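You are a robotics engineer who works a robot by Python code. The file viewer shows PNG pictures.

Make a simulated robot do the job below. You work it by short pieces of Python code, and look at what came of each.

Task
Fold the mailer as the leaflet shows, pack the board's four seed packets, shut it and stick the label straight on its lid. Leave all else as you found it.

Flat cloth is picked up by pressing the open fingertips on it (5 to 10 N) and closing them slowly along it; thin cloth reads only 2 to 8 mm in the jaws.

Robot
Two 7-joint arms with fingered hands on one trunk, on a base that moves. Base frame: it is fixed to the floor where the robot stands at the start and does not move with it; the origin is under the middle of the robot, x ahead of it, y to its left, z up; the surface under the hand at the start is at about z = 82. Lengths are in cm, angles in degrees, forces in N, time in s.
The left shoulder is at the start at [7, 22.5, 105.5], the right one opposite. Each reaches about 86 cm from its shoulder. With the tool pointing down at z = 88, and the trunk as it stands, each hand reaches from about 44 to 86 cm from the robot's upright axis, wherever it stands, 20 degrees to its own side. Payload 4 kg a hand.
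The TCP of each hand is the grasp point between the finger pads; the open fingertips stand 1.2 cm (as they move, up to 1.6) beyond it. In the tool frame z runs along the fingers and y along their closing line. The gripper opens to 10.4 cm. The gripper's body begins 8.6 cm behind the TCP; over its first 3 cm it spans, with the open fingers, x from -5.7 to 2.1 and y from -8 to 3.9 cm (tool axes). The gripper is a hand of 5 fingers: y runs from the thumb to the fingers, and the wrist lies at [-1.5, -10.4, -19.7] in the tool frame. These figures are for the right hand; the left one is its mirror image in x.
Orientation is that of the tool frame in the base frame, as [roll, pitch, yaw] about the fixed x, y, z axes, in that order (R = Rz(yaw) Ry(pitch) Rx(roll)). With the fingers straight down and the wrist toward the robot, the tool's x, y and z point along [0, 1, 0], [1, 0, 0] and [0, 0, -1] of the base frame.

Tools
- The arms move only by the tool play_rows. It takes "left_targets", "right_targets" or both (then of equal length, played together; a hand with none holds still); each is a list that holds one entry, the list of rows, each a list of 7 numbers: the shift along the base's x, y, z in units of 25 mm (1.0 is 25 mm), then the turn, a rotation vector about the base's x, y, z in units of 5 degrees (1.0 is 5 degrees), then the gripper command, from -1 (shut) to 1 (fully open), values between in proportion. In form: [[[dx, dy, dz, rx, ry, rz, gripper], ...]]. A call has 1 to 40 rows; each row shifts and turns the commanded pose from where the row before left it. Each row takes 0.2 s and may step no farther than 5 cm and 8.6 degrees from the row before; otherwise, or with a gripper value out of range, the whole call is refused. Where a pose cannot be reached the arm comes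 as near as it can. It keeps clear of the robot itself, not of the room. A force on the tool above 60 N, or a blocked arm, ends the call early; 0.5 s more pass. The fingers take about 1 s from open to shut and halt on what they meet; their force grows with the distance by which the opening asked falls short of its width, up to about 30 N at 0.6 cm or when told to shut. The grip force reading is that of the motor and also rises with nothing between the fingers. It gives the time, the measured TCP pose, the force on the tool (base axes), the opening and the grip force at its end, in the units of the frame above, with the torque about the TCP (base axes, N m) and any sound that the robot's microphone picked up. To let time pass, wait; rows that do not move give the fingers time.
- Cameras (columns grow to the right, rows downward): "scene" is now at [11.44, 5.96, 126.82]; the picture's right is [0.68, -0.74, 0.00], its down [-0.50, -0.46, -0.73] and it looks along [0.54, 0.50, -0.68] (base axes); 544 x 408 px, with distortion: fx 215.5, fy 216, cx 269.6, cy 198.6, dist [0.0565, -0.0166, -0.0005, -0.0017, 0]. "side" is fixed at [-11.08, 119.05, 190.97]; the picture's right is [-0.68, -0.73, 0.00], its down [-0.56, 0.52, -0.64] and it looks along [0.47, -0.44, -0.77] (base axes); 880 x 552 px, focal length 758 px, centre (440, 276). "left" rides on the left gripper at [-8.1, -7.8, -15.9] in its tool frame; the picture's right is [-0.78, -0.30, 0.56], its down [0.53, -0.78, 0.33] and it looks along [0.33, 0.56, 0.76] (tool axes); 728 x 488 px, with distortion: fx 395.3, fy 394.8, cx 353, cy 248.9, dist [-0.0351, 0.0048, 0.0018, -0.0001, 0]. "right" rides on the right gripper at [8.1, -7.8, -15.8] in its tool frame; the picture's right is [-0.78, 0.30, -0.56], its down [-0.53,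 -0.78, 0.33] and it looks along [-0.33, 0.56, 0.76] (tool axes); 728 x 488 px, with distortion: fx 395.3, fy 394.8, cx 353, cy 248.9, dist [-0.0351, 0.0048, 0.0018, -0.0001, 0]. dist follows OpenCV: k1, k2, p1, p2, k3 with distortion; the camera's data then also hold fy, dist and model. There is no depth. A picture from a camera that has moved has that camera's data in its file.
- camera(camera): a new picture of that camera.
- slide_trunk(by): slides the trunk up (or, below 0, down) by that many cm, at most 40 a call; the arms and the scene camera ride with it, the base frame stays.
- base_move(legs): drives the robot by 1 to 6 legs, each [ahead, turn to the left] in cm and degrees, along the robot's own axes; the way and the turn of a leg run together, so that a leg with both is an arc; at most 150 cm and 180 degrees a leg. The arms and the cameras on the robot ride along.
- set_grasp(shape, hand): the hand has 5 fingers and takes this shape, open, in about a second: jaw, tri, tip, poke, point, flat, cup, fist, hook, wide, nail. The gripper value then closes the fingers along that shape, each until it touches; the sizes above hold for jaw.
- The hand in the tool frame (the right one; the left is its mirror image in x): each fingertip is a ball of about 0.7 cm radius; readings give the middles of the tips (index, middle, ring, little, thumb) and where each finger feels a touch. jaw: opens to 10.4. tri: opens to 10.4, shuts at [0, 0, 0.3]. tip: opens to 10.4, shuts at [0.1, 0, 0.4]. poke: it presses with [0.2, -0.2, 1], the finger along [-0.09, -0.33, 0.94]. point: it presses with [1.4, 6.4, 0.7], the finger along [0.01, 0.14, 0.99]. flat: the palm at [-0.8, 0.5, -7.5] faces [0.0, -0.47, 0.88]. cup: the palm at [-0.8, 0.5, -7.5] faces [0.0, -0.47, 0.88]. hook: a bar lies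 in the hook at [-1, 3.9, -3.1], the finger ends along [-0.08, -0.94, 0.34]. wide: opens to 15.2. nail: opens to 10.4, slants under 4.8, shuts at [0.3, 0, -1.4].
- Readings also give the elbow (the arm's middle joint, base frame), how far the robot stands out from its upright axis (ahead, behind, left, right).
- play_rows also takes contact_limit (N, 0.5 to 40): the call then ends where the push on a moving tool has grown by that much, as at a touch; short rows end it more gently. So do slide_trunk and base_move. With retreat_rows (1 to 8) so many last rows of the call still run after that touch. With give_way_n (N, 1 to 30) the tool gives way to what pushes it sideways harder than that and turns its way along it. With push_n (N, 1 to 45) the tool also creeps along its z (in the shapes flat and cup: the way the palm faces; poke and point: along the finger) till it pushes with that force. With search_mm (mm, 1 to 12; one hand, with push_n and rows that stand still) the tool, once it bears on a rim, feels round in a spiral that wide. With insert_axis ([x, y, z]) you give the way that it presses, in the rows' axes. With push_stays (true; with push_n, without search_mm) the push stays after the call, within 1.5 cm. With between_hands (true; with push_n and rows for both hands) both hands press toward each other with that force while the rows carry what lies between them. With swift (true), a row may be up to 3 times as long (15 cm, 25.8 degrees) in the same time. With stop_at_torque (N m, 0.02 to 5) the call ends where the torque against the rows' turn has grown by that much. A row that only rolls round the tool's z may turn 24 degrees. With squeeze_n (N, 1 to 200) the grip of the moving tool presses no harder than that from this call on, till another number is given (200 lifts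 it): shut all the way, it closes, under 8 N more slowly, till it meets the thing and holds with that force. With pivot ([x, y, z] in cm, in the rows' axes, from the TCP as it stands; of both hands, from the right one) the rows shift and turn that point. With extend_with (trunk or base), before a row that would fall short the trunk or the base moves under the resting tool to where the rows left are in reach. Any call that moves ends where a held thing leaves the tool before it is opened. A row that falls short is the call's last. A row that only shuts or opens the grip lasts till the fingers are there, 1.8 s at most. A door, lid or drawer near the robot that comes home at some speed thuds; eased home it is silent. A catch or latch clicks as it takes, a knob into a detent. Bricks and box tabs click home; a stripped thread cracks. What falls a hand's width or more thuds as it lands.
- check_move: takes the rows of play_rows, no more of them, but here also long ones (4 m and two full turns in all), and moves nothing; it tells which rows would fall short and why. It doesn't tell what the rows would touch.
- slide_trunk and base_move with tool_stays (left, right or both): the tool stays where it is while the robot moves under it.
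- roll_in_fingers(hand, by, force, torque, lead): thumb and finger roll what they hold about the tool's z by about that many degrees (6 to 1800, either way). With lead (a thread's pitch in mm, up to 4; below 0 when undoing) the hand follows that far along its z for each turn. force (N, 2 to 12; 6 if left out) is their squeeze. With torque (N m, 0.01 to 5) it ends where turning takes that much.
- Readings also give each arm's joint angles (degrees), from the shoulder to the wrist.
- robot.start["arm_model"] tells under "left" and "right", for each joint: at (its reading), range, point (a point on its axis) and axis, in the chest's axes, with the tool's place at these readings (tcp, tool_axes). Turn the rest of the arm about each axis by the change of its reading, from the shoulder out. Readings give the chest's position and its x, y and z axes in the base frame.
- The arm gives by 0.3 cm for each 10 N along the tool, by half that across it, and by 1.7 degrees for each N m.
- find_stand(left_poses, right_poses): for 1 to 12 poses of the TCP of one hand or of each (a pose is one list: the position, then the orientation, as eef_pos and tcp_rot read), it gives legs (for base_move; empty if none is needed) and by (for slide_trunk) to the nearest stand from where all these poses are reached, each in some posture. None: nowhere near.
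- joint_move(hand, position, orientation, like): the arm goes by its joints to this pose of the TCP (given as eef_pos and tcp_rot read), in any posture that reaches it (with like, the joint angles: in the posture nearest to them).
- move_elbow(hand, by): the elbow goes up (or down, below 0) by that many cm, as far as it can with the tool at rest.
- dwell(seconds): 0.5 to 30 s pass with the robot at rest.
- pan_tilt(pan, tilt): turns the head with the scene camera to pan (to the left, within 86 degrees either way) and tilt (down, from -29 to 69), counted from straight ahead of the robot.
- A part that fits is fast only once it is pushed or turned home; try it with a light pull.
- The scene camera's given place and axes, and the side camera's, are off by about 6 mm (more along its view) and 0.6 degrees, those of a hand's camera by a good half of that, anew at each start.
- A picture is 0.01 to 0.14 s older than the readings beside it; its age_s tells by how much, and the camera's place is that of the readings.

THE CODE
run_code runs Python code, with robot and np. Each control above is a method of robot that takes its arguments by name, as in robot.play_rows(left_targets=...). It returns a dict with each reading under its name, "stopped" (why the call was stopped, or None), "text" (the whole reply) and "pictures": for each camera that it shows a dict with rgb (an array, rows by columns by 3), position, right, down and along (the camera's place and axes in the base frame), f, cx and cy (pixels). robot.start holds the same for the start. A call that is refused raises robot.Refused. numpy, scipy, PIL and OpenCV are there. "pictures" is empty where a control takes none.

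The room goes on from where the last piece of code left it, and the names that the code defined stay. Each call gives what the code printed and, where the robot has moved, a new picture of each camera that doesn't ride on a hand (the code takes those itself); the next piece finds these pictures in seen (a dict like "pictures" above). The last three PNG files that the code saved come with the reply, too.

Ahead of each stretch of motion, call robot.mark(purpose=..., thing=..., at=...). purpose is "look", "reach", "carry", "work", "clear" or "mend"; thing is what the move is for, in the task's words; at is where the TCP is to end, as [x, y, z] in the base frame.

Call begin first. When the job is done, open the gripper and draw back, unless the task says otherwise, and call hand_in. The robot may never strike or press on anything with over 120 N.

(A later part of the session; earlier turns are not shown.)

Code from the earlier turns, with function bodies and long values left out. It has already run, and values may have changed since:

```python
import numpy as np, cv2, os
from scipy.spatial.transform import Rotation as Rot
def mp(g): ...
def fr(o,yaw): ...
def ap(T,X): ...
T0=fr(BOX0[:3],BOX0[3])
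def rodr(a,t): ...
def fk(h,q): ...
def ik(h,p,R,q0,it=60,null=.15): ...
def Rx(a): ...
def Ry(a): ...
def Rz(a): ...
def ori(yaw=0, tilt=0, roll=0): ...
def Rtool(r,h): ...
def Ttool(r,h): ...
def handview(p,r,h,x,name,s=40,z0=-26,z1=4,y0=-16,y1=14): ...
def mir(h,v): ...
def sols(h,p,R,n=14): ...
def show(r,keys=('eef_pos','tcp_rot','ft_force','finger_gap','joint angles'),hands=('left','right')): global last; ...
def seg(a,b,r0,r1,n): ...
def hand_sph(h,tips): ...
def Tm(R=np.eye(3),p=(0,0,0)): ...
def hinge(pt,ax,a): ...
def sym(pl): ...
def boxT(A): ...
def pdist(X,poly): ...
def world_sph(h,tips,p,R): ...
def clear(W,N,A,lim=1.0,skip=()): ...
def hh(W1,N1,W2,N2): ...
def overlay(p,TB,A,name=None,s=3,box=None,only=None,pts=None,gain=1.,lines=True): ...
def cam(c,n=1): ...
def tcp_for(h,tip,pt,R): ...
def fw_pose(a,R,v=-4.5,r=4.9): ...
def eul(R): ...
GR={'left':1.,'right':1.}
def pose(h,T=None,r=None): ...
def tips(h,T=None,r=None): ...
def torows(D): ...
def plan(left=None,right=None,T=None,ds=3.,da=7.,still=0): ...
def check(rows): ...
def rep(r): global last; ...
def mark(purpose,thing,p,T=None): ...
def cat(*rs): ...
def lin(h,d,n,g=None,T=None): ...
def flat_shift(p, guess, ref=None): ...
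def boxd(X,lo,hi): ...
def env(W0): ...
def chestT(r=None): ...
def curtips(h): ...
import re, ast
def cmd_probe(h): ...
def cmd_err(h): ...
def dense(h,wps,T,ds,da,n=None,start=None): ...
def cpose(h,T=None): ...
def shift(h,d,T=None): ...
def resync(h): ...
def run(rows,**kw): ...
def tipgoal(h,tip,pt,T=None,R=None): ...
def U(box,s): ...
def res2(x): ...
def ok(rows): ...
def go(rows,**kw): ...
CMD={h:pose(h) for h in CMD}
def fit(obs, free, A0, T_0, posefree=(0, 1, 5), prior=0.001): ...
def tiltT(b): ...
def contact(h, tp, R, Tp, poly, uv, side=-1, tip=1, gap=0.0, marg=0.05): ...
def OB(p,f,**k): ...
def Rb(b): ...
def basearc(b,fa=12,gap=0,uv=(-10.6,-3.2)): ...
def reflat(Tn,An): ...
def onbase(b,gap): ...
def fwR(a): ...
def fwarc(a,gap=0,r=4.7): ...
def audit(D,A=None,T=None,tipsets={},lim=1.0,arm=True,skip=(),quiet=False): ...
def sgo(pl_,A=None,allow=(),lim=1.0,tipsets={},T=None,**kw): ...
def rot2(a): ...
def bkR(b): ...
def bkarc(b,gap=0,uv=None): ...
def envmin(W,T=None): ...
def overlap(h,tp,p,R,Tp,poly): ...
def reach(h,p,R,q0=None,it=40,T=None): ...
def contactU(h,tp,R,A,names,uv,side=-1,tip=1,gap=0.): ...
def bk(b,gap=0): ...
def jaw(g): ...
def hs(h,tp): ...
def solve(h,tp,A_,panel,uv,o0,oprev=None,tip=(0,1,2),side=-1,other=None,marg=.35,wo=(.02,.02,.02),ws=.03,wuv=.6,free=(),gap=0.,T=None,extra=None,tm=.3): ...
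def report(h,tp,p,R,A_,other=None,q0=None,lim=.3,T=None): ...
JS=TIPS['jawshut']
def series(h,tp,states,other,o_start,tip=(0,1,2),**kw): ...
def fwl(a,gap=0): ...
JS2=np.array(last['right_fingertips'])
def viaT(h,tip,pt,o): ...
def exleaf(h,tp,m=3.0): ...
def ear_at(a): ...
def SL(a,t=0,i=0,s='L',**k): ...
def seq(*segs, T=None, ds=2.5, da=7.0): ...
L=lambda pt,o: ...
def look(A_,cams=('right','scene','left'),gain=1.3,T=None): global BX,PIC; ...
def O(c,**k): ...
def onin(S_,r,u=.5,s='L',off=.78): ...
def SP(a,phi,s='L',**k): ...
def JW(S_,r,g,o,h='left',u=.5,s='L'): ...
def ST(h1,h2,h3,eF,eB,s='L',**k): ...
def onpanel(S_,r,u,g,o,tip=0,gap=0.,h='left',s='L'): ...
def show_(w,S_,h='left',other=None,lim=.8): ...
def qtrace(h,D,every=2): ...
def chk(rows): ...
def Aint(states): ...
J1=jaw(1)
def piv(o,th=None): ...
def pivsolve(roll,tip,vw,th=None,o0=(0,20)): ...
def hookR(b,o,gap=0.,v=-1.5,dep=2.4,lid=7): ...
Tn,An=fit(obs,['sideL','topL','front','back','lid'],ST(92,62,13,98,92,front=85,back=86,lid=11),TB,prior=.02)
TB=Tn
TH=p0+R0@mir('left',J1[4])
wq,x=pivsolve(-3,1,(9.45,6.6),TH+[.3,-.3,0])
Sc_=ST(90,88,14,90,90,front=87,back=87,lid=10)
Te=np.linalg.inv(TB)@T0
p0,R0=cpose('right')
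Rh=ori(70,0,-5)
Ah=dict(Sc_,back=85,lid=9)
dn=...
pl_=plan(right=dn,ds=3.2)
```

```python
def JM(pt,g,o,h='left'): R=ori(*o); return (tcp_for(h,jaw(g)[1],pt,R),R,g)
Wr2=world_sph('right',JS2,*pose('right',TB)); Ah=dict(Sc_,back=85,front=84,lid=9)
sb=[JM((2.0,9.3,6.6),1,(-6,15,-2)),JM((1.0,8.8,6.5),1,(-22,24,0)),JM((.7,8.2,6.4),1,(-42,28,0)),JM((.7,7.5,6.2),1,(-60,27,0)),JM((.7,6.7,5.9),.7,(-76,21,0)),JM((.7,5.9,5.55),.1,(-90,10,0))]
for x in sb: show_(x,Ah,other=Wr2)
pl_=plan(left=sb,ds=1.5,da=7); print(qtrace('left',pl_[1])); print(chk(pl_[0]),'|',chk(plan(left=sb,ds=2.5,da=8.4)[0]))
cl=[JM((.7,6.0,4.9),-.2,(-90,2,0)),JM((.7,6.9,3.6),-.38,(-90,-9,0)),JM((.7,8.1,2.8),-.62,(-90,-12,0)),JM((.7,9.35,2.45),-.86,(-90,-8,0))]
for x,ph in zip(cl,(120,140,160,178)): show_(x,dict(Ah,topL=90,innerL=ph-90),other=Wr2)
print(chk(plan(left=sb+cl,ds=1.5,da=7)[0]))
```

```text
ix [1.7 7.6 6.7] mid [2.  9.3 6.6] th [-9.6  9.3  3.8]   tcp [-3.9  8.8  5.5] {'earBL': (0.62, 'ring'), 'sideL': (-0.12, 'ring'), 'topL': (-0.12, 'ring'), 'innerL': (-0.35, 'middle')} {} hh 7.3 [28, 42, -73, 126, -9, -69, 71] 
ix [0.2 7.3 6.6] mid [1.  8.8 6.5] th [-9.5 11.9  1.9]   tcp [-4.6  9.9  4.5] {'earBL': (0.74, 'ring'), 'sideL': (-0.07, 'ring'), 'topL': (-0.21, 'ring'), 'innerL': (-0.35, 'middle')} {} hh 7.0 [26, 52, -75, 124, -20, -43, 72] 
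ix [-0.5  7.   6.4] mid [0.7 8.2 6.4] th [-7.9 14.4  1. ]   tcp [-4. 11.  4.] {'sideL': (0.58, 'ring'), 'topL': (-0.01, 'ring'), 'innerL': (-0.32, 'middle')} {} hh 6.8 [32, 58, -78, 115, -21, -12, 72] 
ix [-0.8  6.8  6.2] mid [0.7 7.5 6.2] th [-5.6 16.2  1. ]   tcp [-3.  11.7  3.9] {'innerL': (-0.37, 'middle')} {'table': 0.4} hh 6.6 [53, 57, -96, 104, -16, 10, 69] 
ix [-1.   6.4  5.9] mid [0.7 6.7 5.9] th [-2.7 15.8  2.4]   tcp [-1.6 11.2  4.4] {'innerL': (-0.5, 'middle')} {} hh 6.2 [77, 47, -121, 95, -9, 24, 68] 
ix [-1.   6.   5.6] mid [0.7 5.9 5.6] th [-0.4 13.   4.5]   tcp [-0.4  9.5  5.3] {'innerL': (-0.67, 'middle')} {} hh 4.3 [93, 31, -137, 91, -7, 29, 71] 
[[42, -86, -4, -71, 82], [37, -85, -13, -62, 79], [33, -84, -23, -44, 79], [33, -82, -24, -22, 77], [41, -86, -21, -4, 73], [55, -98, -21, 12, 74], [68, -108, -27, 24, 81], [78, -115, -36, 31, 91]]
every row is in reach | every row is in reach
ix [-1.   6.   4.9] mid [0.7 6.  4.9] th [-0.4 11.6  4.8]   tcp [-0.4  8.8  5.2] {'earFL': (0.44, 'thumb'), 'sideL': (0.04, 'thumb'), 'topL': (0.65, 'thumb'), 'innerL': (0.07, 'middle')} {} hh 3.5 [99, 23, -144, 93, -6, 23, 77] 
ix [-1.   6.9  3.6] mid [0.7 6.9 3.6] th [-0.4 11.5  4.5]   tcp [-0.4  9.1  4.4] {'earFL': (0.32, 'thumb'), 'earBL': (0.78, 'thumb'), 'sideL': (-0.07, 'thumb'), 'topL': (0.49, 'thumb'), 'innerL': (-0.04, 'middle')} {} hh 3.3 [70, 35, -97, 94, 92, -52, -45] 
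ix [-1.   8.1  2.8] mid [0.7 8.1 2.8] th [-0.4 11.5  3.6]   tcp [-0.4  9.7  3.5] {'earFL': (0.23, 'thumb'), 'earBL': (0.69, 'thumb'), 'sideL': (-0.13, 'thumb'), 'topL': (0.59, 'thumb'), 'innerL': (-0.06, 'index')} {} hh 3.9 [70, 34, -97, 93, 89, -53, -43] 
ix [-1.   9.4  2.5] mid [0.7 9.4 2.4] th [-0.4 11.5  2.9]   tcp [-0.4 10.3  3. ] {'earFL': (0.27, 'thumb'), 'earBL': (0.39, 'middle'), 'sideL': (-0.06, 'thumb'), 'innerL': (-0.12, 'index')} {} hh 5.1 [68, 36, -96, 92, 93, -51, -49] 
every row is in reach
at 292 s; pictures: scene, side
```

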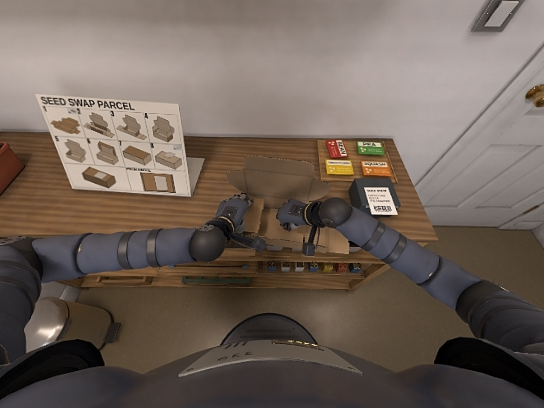

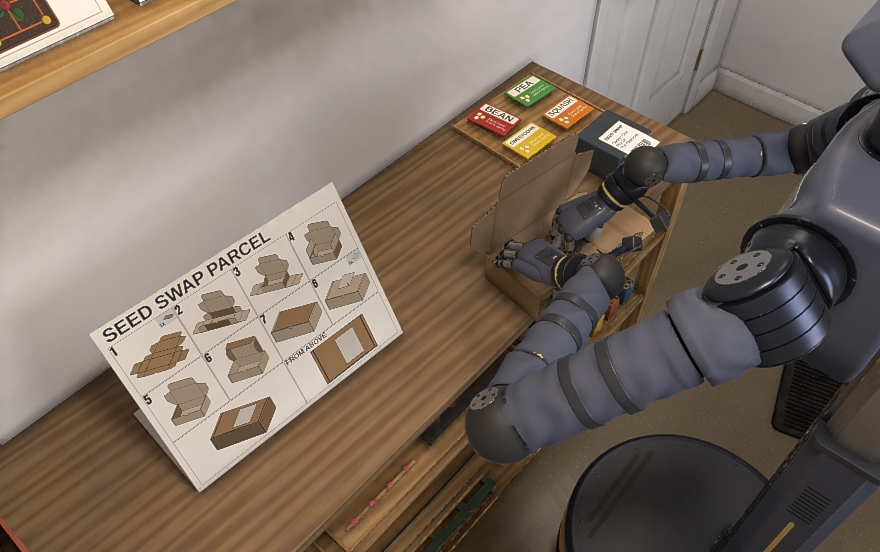

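```python
sb=[JM((2.0,9.3,6.65),1,(-6,15,-2)),JM((.8,8.7,6.6),1,(-22,23,0)),JM((.3,8.1,6.45),1,(-42,26,0)),JM((.2,7.4,6.25),1,(-60,25,0)),JM((.2,6.7,5.9),.7,(-76,20,0)),JM((.2,5.9,5.55),.1,(-90,10,0))]
cl=[JM((.2,6.0,4.9),-.2,(-90,2,0)),JM((.2,6.9,3.6),-.38,(-90,-9,0)),JM((.2,8.1,2.8),-.62,(-90,-12,0)),JM((.2,9.35,2.45),-.86,(-90,-8,0))]
print(chk(plan(left=sb+cl,ds=1.5,da=7)[0]),chk(plan(left=sb+cl,ds=2.5,da=8.4)[0]))
pl_=plan(left=sb,ds=1.5,da=6); audit(pl_[1],Ah,tipsets={'left':jaw,'right':JS2},lim=1.2)
mark('work','mailer left inner wall',cl[-1][0])
r=sgo(pl_,None,tipsets={'left':jaw,'right':JS2}); print(tips('left',TB).round(1))
look(dict(Ah,topL=90,innerL=22),cams=('scene','right','left'))
```

```text
every row is in reach every row is in reach
rows 17 {'left front': (0.21, 'thumb', 0), 'left earFL': (1.06, 'thumb', 0), 'left earBL': (0.27, 'ring', 0), 'left sideL': (-0.1, 'ring', 2), 'left topL': (-0.15, 'ring', 5), 'left innerL': (-0.67, 'middle', 17), 'left table': (0.9, 'thumb', 11)}
rows 17 {'left table': (0.9, 'thumb', 11)}
t 299.4 stopped: None
  left tcp [-1.06  9.43  5.48] F [ 2.  -1.8  2.1] gap 8.43 gripF 10.4 q [83, 39, -119, 93, -39, 33, 94]
  right tcp [-0.47 -4.54  1.1 ] F [-2.2 -2.2 17.5] gap 0.0 gripF 30.1 q [23, 34, -53, 110, 38, -56, -8]
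  >> left_touch: [[-0.54, 4.22, 0.92], -, -, -, -] | right_still pressing with: 18 | left joints allow a turn about the tool's z of: [270.0, -200.0]
[[-1.6  4.9  5.8]
 [-0.   4.6  6. ]
 [ 1.7  4.9  6.2]
 [ 3.3  4.9  7.7]
 [-1.1 13.4  4.3]]
{'scene': ((210, 139, 364, 267), 6), 'right': ((144, 0, 728, 488), 2.226), 'left': ((0, 0, 530, 488), 2.254)}
at 300 s; pictures: scene, side, a.png, b.png, c.png
```

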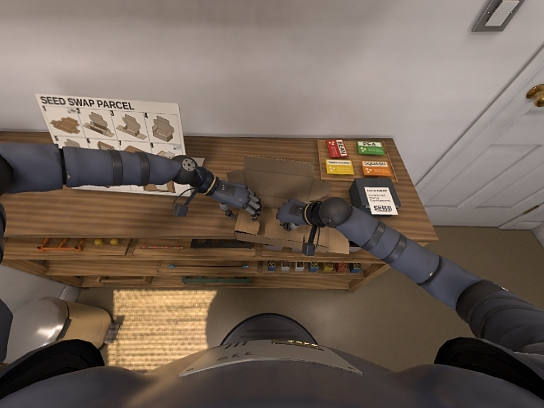

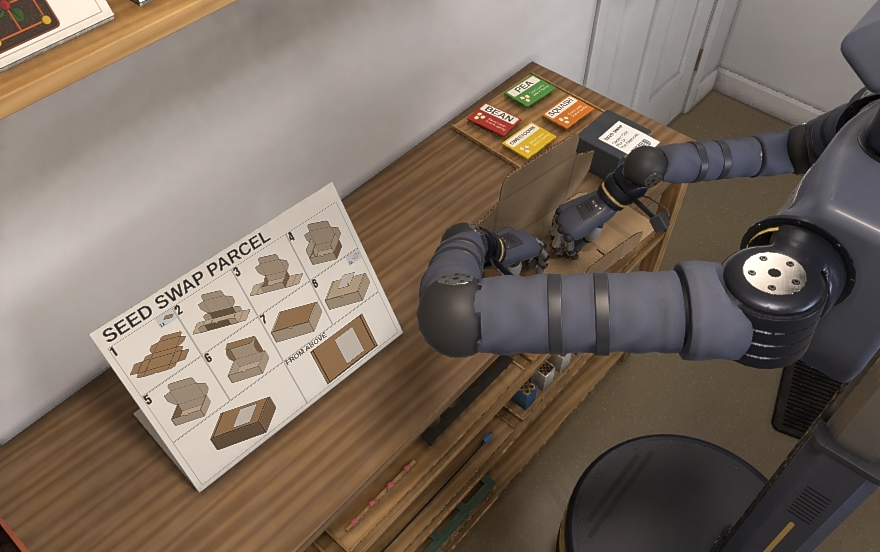

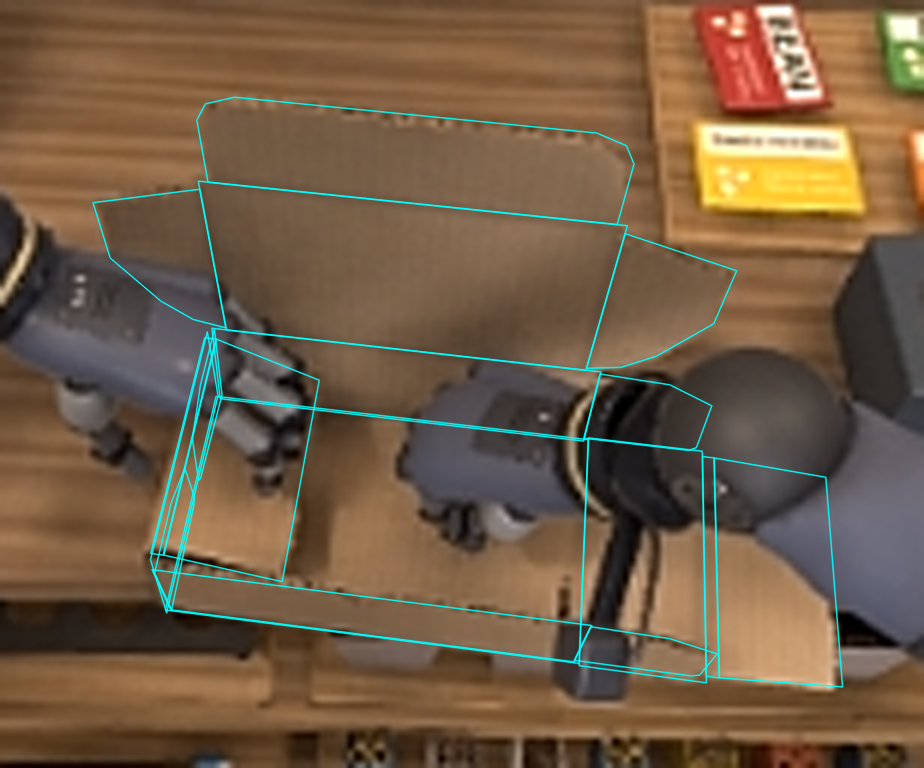

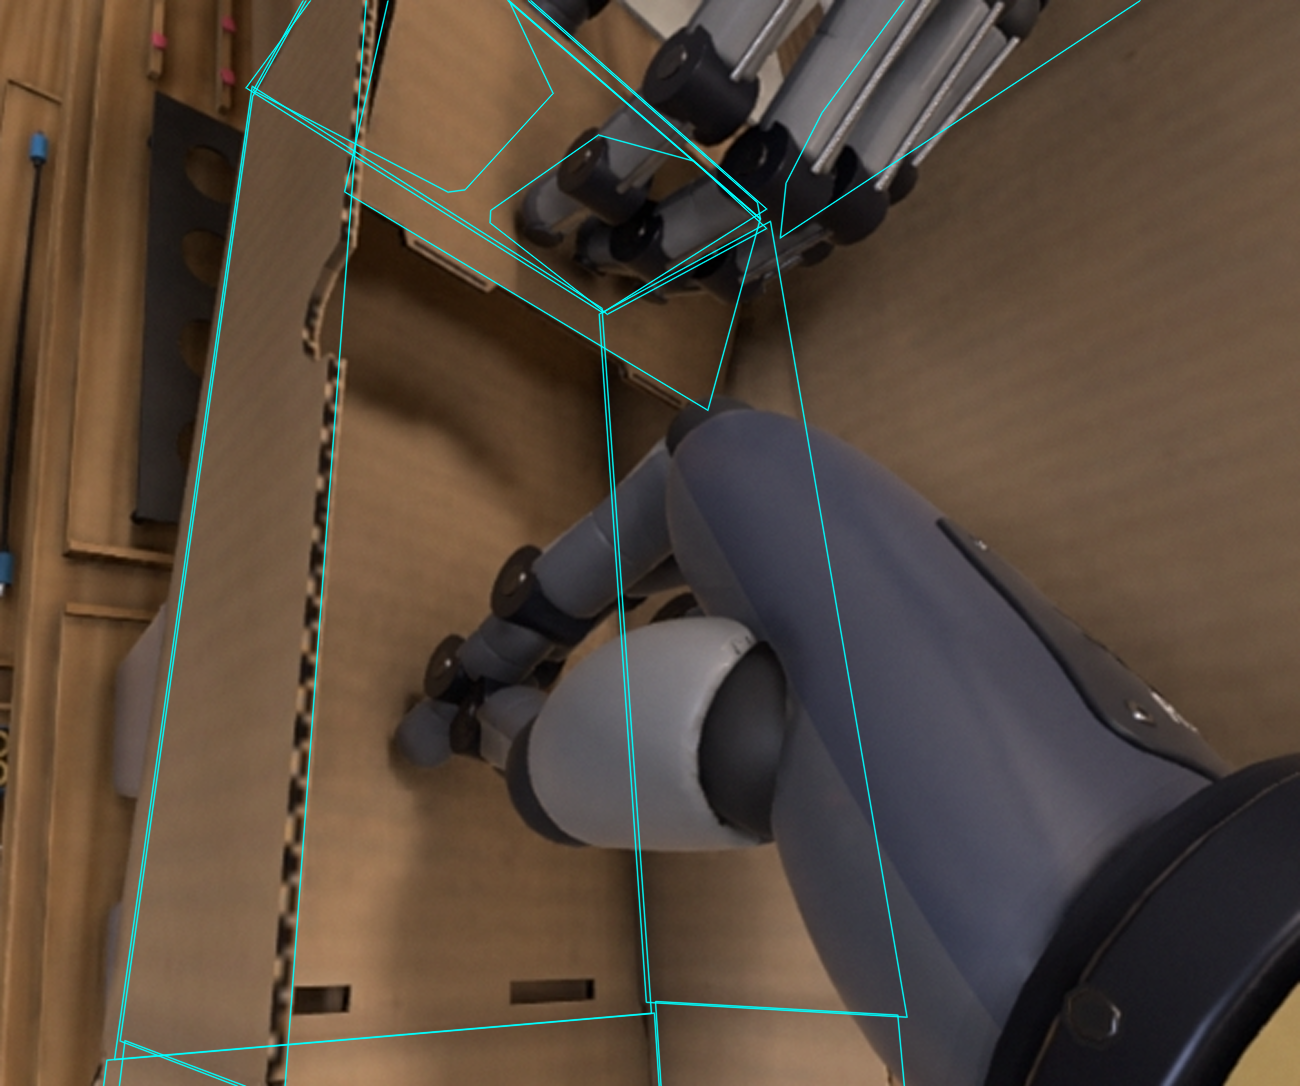

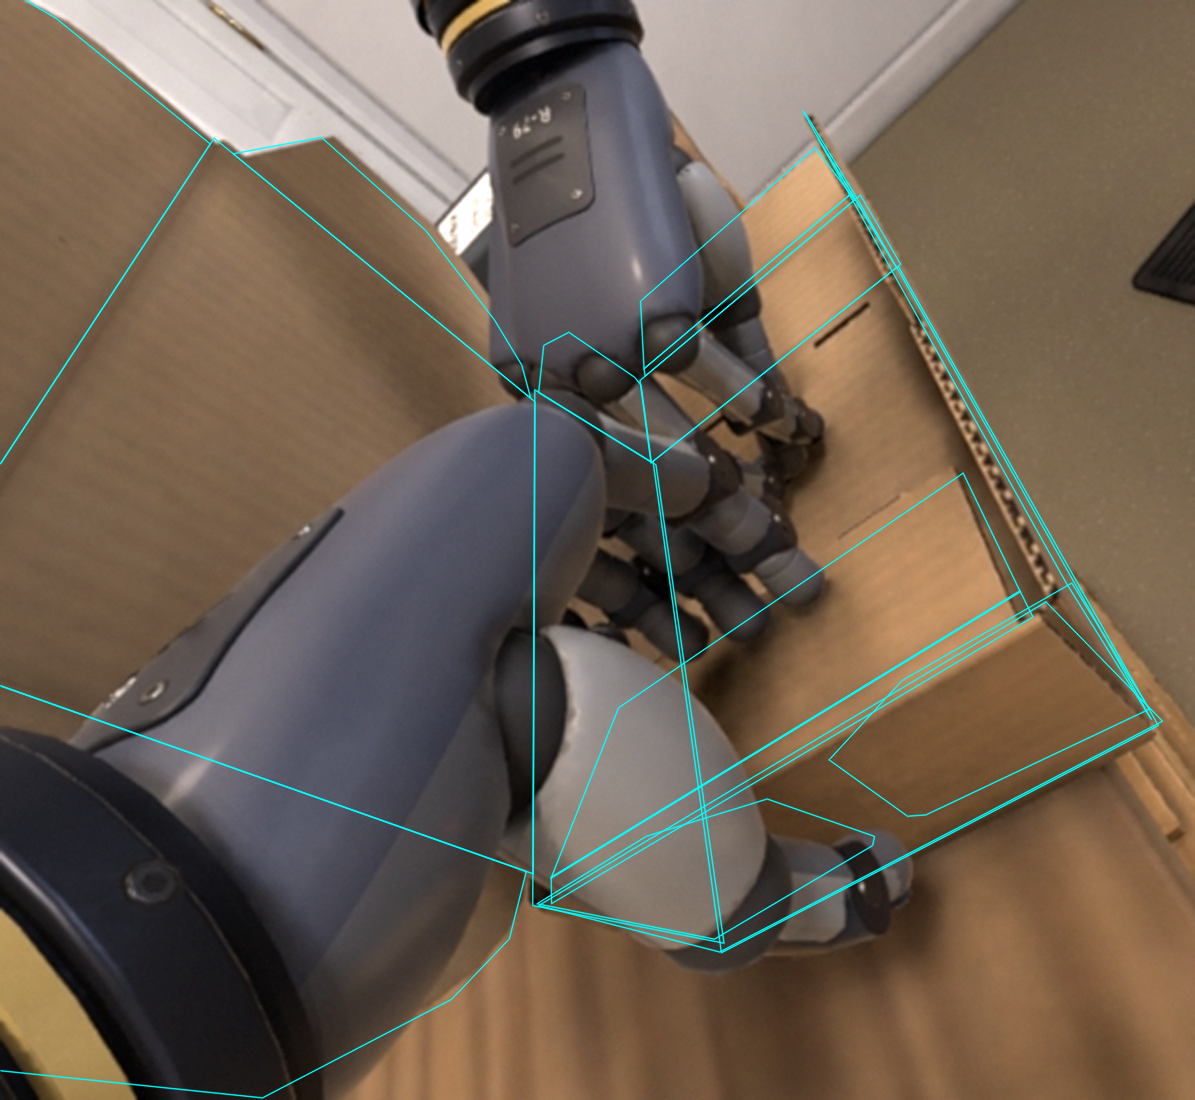

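```python
rc=robot.camera(camera='left'); print([k for k in rc.keys()][:40]); print(rc['text'][:900])
```

```text
['stopped', 'text', 'taken', 'pictures']
taken
at 300 s; pictures: none, as the robot has not moved
```

```python
pl=cam('left'); pr=cam('right'); p,R=pose('left')
pts=np.vstack([tips('left'),mir('left',jaw(.1))@R.T+p])
overlay(pl,TB,Ah,'a.png',box=(230,200,450,440),s=4.5,pts=pts,lines=False,gain=1.4); overlay(pr,TB,Ah,'b.png',box=(290,0,520,200),s=5,pts=pts,lines=False,gain=1.6); print(last['left_fingertips'])
```

```text
[[-0.54, 4.5, 0.45], [1.07, 4.85, 0.36], [2.74, 4.61, 0.05], [4.4, 4.81, -1.37], [-0.07, -4.1, 0.46]]
at 300 s; pictures: a.png, b.png
```

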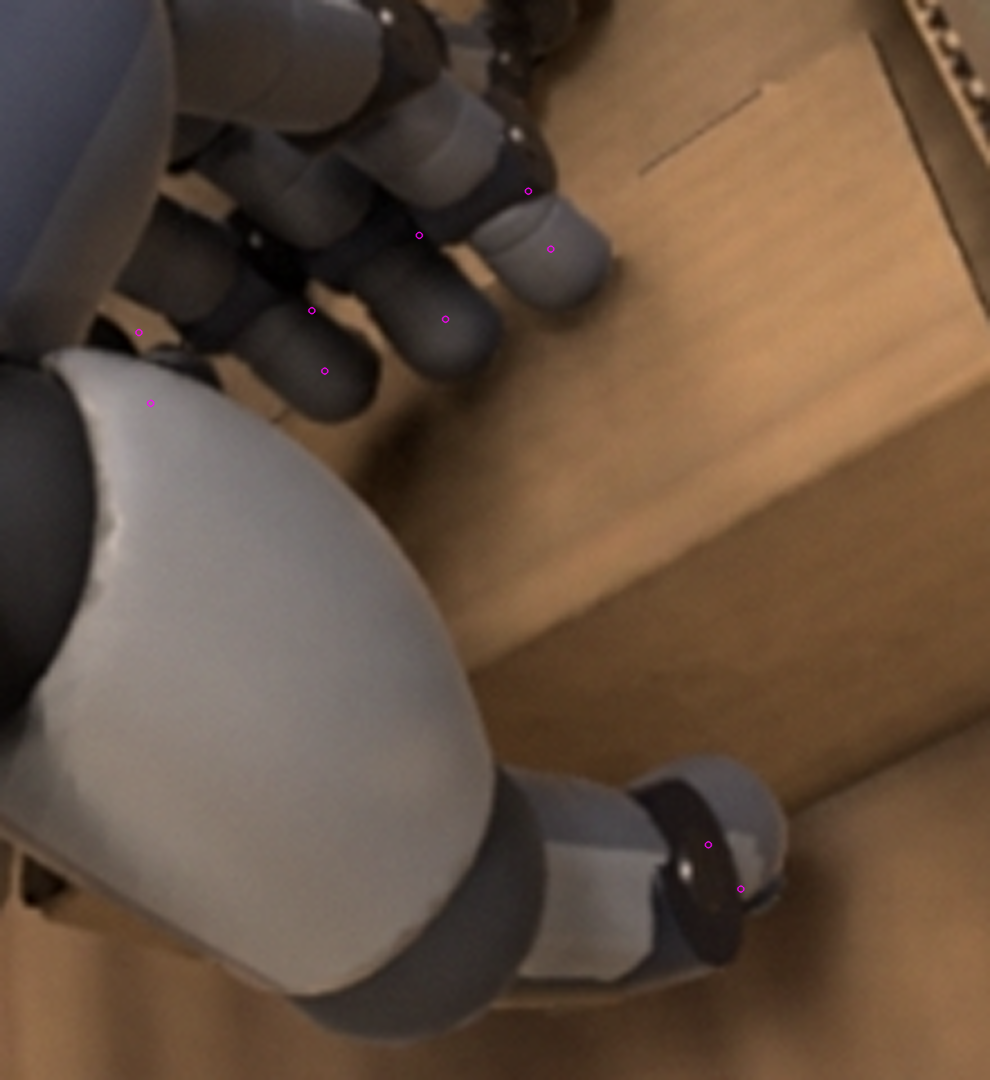

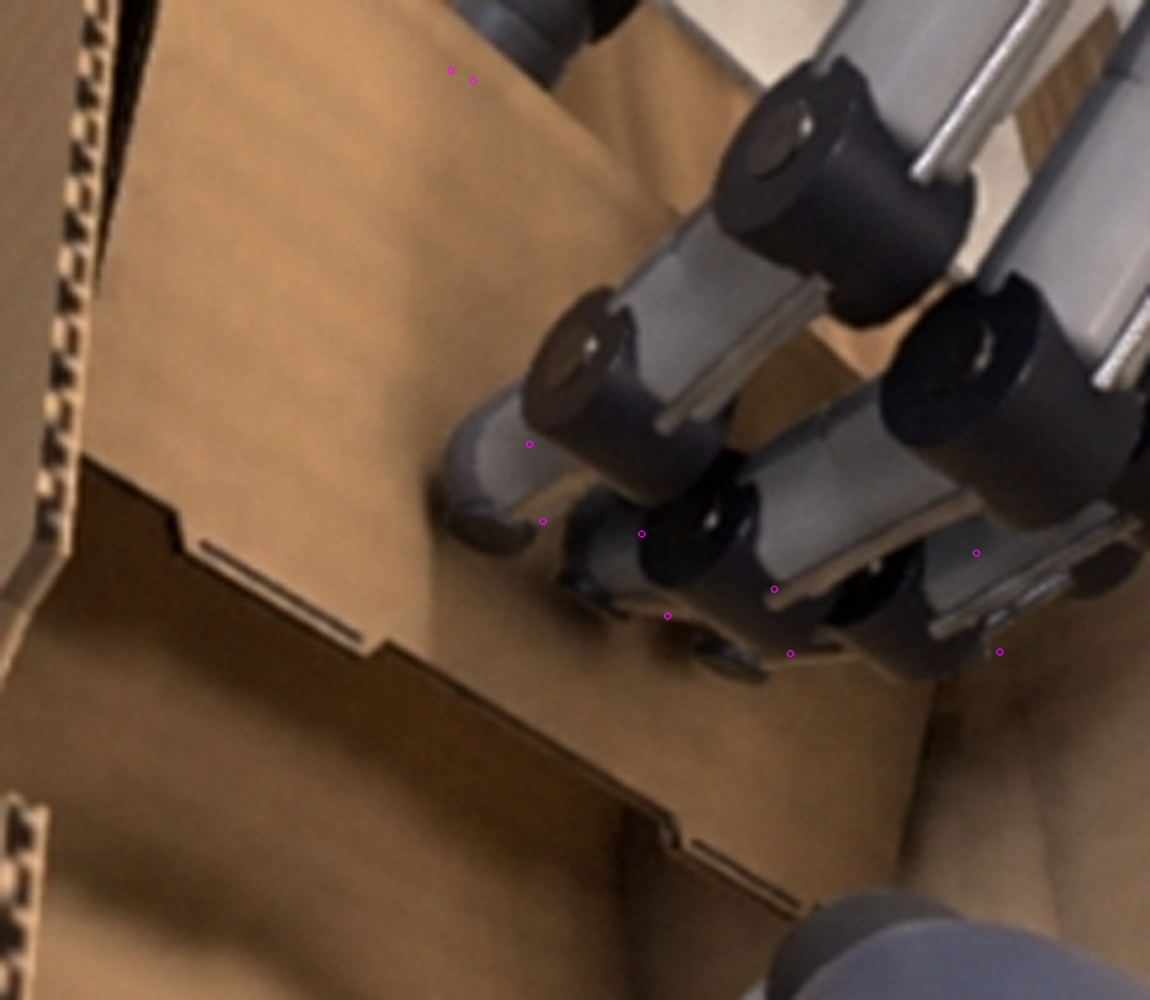

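```python
pl_=seq(dict(left=cl[:1],n=3),dict(left=cl[1:2],n=4),dict(left=cl[2:3],n=4),dict(left=cl[2:3],n=2))
r=sgo(pl_,None,tipsets={'left':jaw,'right':JS2}); print(tips('left',TB).round(1))
look(dict(Ah,topL=90,innerL=70),cams=('scene','right','left'))
```

```text
rows 13 {}
t 303.6 stopped: None
  left tcp [-0.93  9.39  3.97] F [-0.3 10.  10.1] gap 2.17 gripF 13.9 q [96, 23, -136, 95, -61, 27, 130]
  right tcp [-0.29 -4.64  1.09] F [-1.8 -5.5 18.2] gap 0.0 gripF 30.9 q [23, 34, -53, 110, 38, -56, -9]
  >> left_mean force: [0.01, 10.94, 10.44] | left_touch: [[-0.61, 0.92, 0.46], [1.35, 1.18, 0.77], -, -, [0.0, -1.29, 0.03]] | right_mean force: [-1.57, -5.66, 18.3] | right_still pressing with: 18 | left joints allow a turn about the tool's z of: [330.0, -10.0]
[[-1.5  8.2  3.5]
 [ 0.2  8.   3.5]
 [ 1.8  7.8  3.7]
 [ 3.4  7.4  4.8]
 [-0.9 11.1  4.2]]
{'scene': ((210, 140, 364, 268), 6), 'right': ((136, 0, 728, 488), 2.196), 'left': ((0, 0, 511, 488), 2.254)}
at 304 s; pictures: scene, side, a.png, b.png, c.png
```

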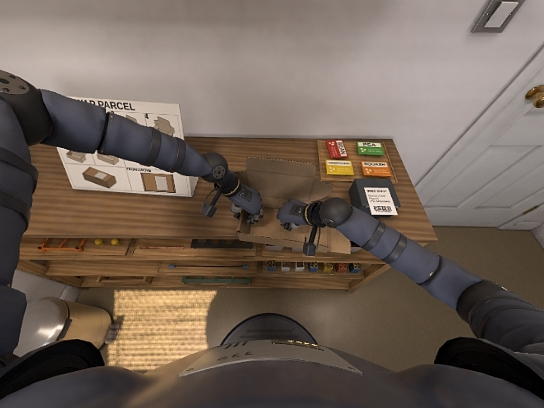

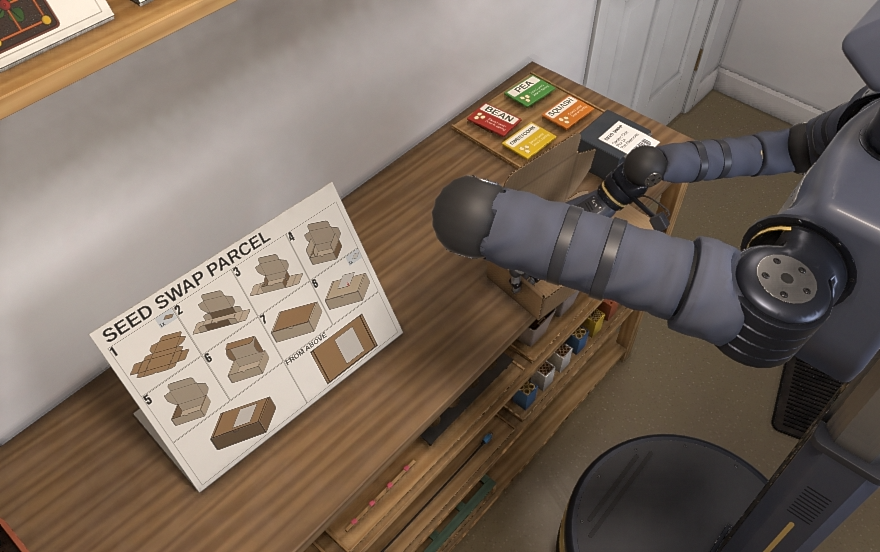

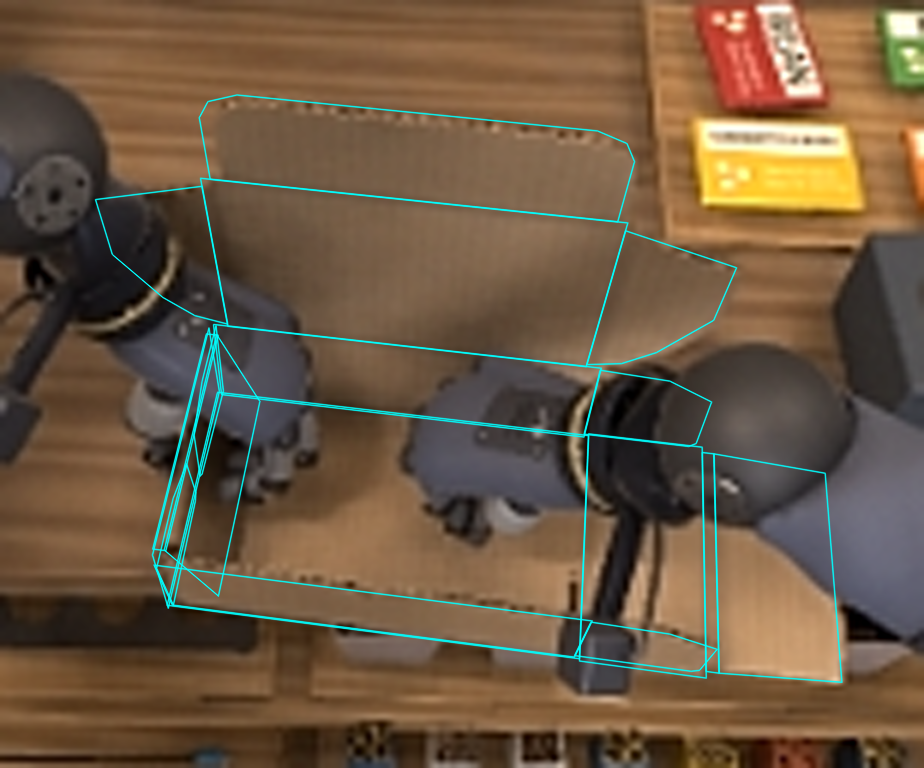

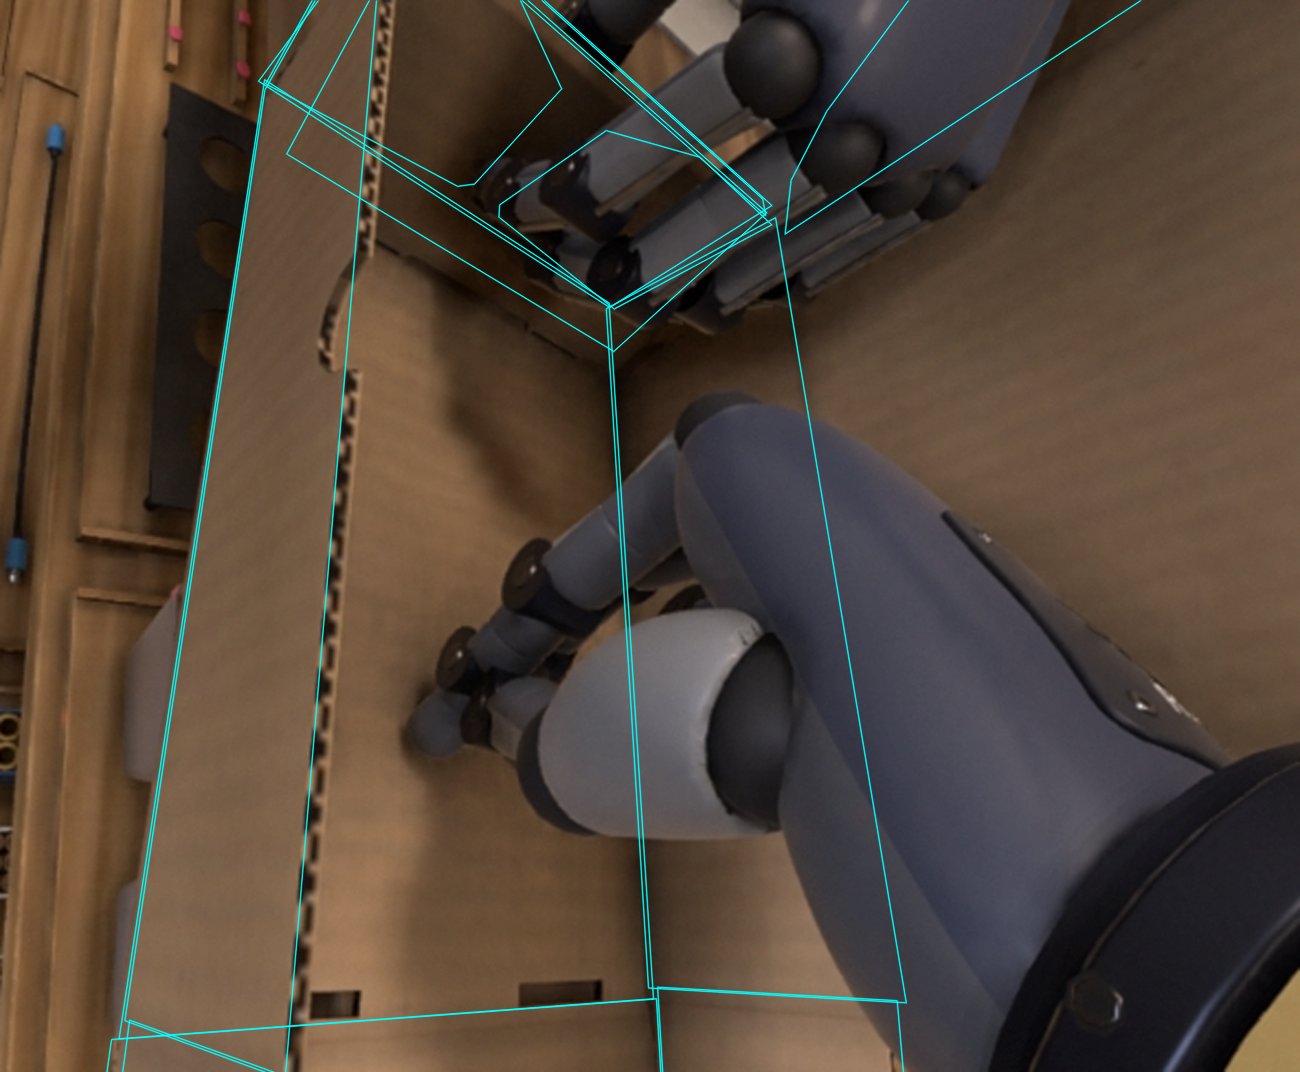

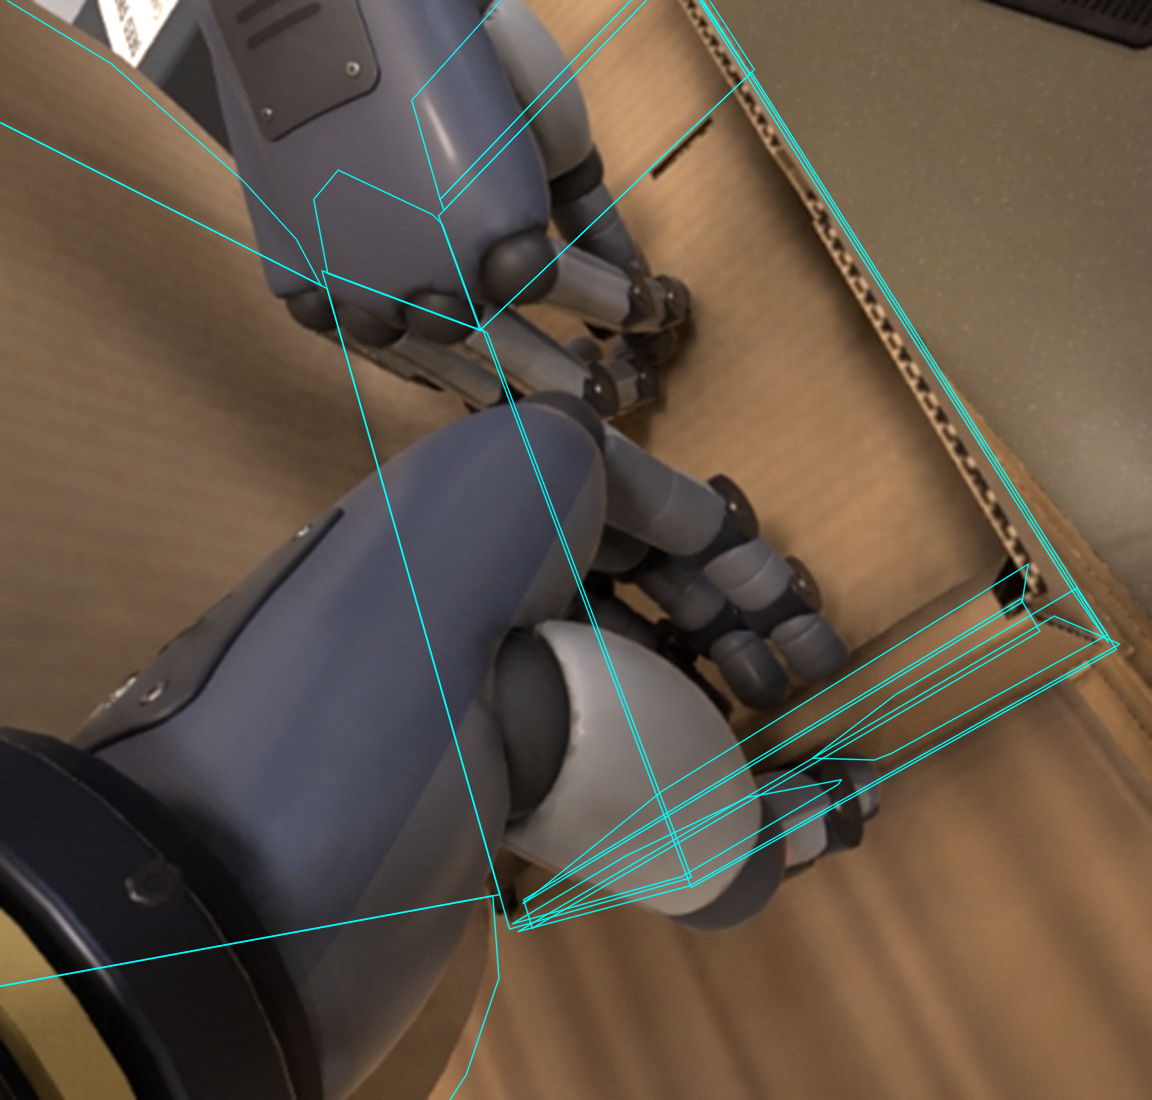

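```python
print(cpose('left')[0],cmd_err('left'),last['left_fingertips'])
obs=O('right',slotRF=(335,1004),slotRB=(560,993))+O('left',slotRF=(682,148))+O('scene',innerRF=(838,682),innerRB=(830,473))
obs+=[(PIC['left'],'base',(-6.8,10.85),U(*BX['left'])(1128,648))]
Tn,An=fit(obs,[],Ah,TB)
```

```text
[-0.89591533  9.04661291  3.58118168] [ 0. -0.  0.] [[-0.6, 1.28, 0.16], [1.11, 1.5, 0.21], [2.72, 1.64, -0.02], [4.3, 1.77, -1.18], [0.02, -1.76, 0.15]]
pose [ 0.12 -0.3   0.    0.    0.   -0.4 ] {} res [15.5  2.5  0.1  1.   0.2  8.8]
at 304 s; pictures: scene, side
```

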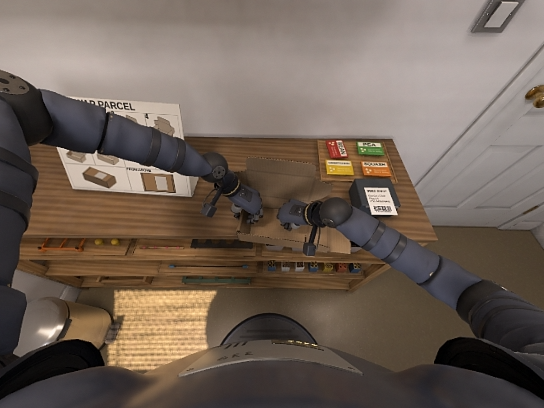

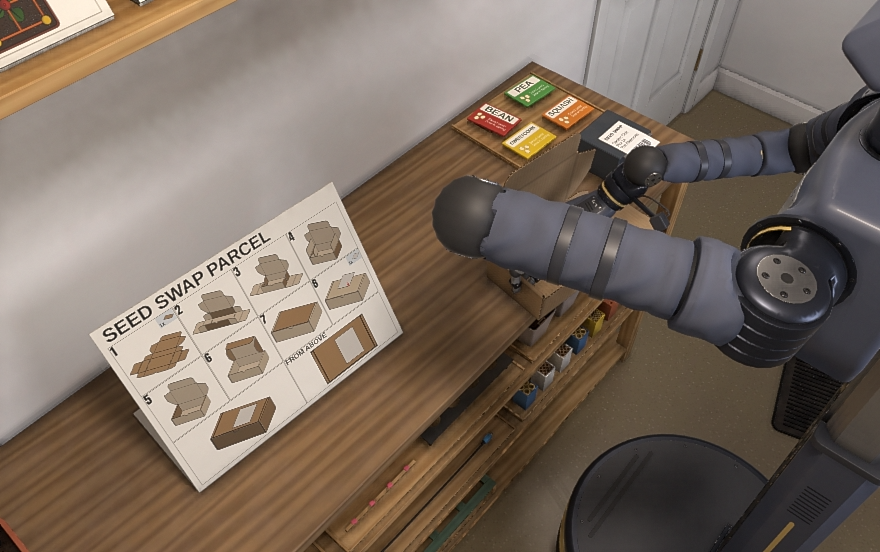

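```python
def run(rows,**kw):
    r=robot.play_rows(**rows,**kw); rep(r)
    m=re.search(r'in row (\d+)',r['stopped'] or ''); k=int(m.group(1)) if m else None
    for h in('left','right'):
        if h+'_targets' not in rows:
            if r['stopped']: resync(h)
            continue
        rw=np.array(rows[h+'_targets'][0]); p,R=CMD[h]; gs=np.r_[GR[h],rw[:,6]]
        for i,x in enumerate(rw[:k]):
            f=.5 if(k is not None and i==k-1) else 1
            p=p+x[:3]*2.5*f; R=Rot.from_rotvec(np.radians(x[3:6]*5*f)).as_matrix()@R; GR[h]=float(x[6])
        CMD[h]=(p,R)
        if r['stopped'] or 'push_n' in kw or 'give_way_n' in kw: resync(h)
        elif np.ptp(gs[-6:])<1e-6 and np.abs(cmd_err(h)).max()>.25: print('cmd_err',h,cmd_err(h))
    return r
TB=Tn; print(cpose('left')[0])
Rp=ori(-90,-8,0); w=[(np.array([-1.0,10.0,3.55]),ori(-90,-10,0),-.72),(np.array([-1.0,10.4,3.35]),Rp,-.92)]
pl_=seq(dict(left=w[:1],n=2),dict(left=w[1:],n=3),dict(left=w[1:],n=3))
r=sgo(pl_,None,tipsets={'left':jaw,'right':JS2}); print(tips('left',TB).round(2))
look(dict(Ah,topL=90,innerL=90),cams=('scene','right','left'))
```

```text
[-1.08463265  9.33902458  3.58118168]
rows 8 {}
t 305.3 stopped: None
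  left tcp [-0.97 10.54  3.99] F [-0.3  6.1 11.5] gap 1.42 gripF 30.7 q [91, 29, -129, 94, -62, 31, 124]
  right tcp [-0.38 -4.36  1.09] F [-0.7 -4.8 17.5] gap 0.0 gripF 30.2 q [23, 34, -53, 110, 38, -56, -9]
  >> left_mean force: [-0.78, 5.88, 12.47] | left_touch: [[-0.62, 0.6, 0.31], [1.04, 0.54, 0.2], [2.82, 0.46, -0.09], -, [-0.13, -0.4, 0.01]] | right_mean force: [-0.95, -4.82, 17.8] | right_still pressing with: 18 | left joints allow a turn about the tool's z of: [330.0, -10.0]
[[-1.580e+00  9.680e+00  3.660e+00]
 [ 1.000e-02  9.560e+00  3.730e+00]
 [ 1.790e+00  9.330e+00  3.930e+00]
 [ 3.300e+00  9.060e+00  4.950e+00]
 [-1.070e+00  1.149e+01  4.110e+00]]
{'scene': ((211, 139, 365, 268), 6), 'right': ((135, 0, 728, 488), 2.192), 'left': ((0, 0, 497, 488), 2.254)}
at 305 s; pictures: scene, side, a.png, b.png, c.png
```

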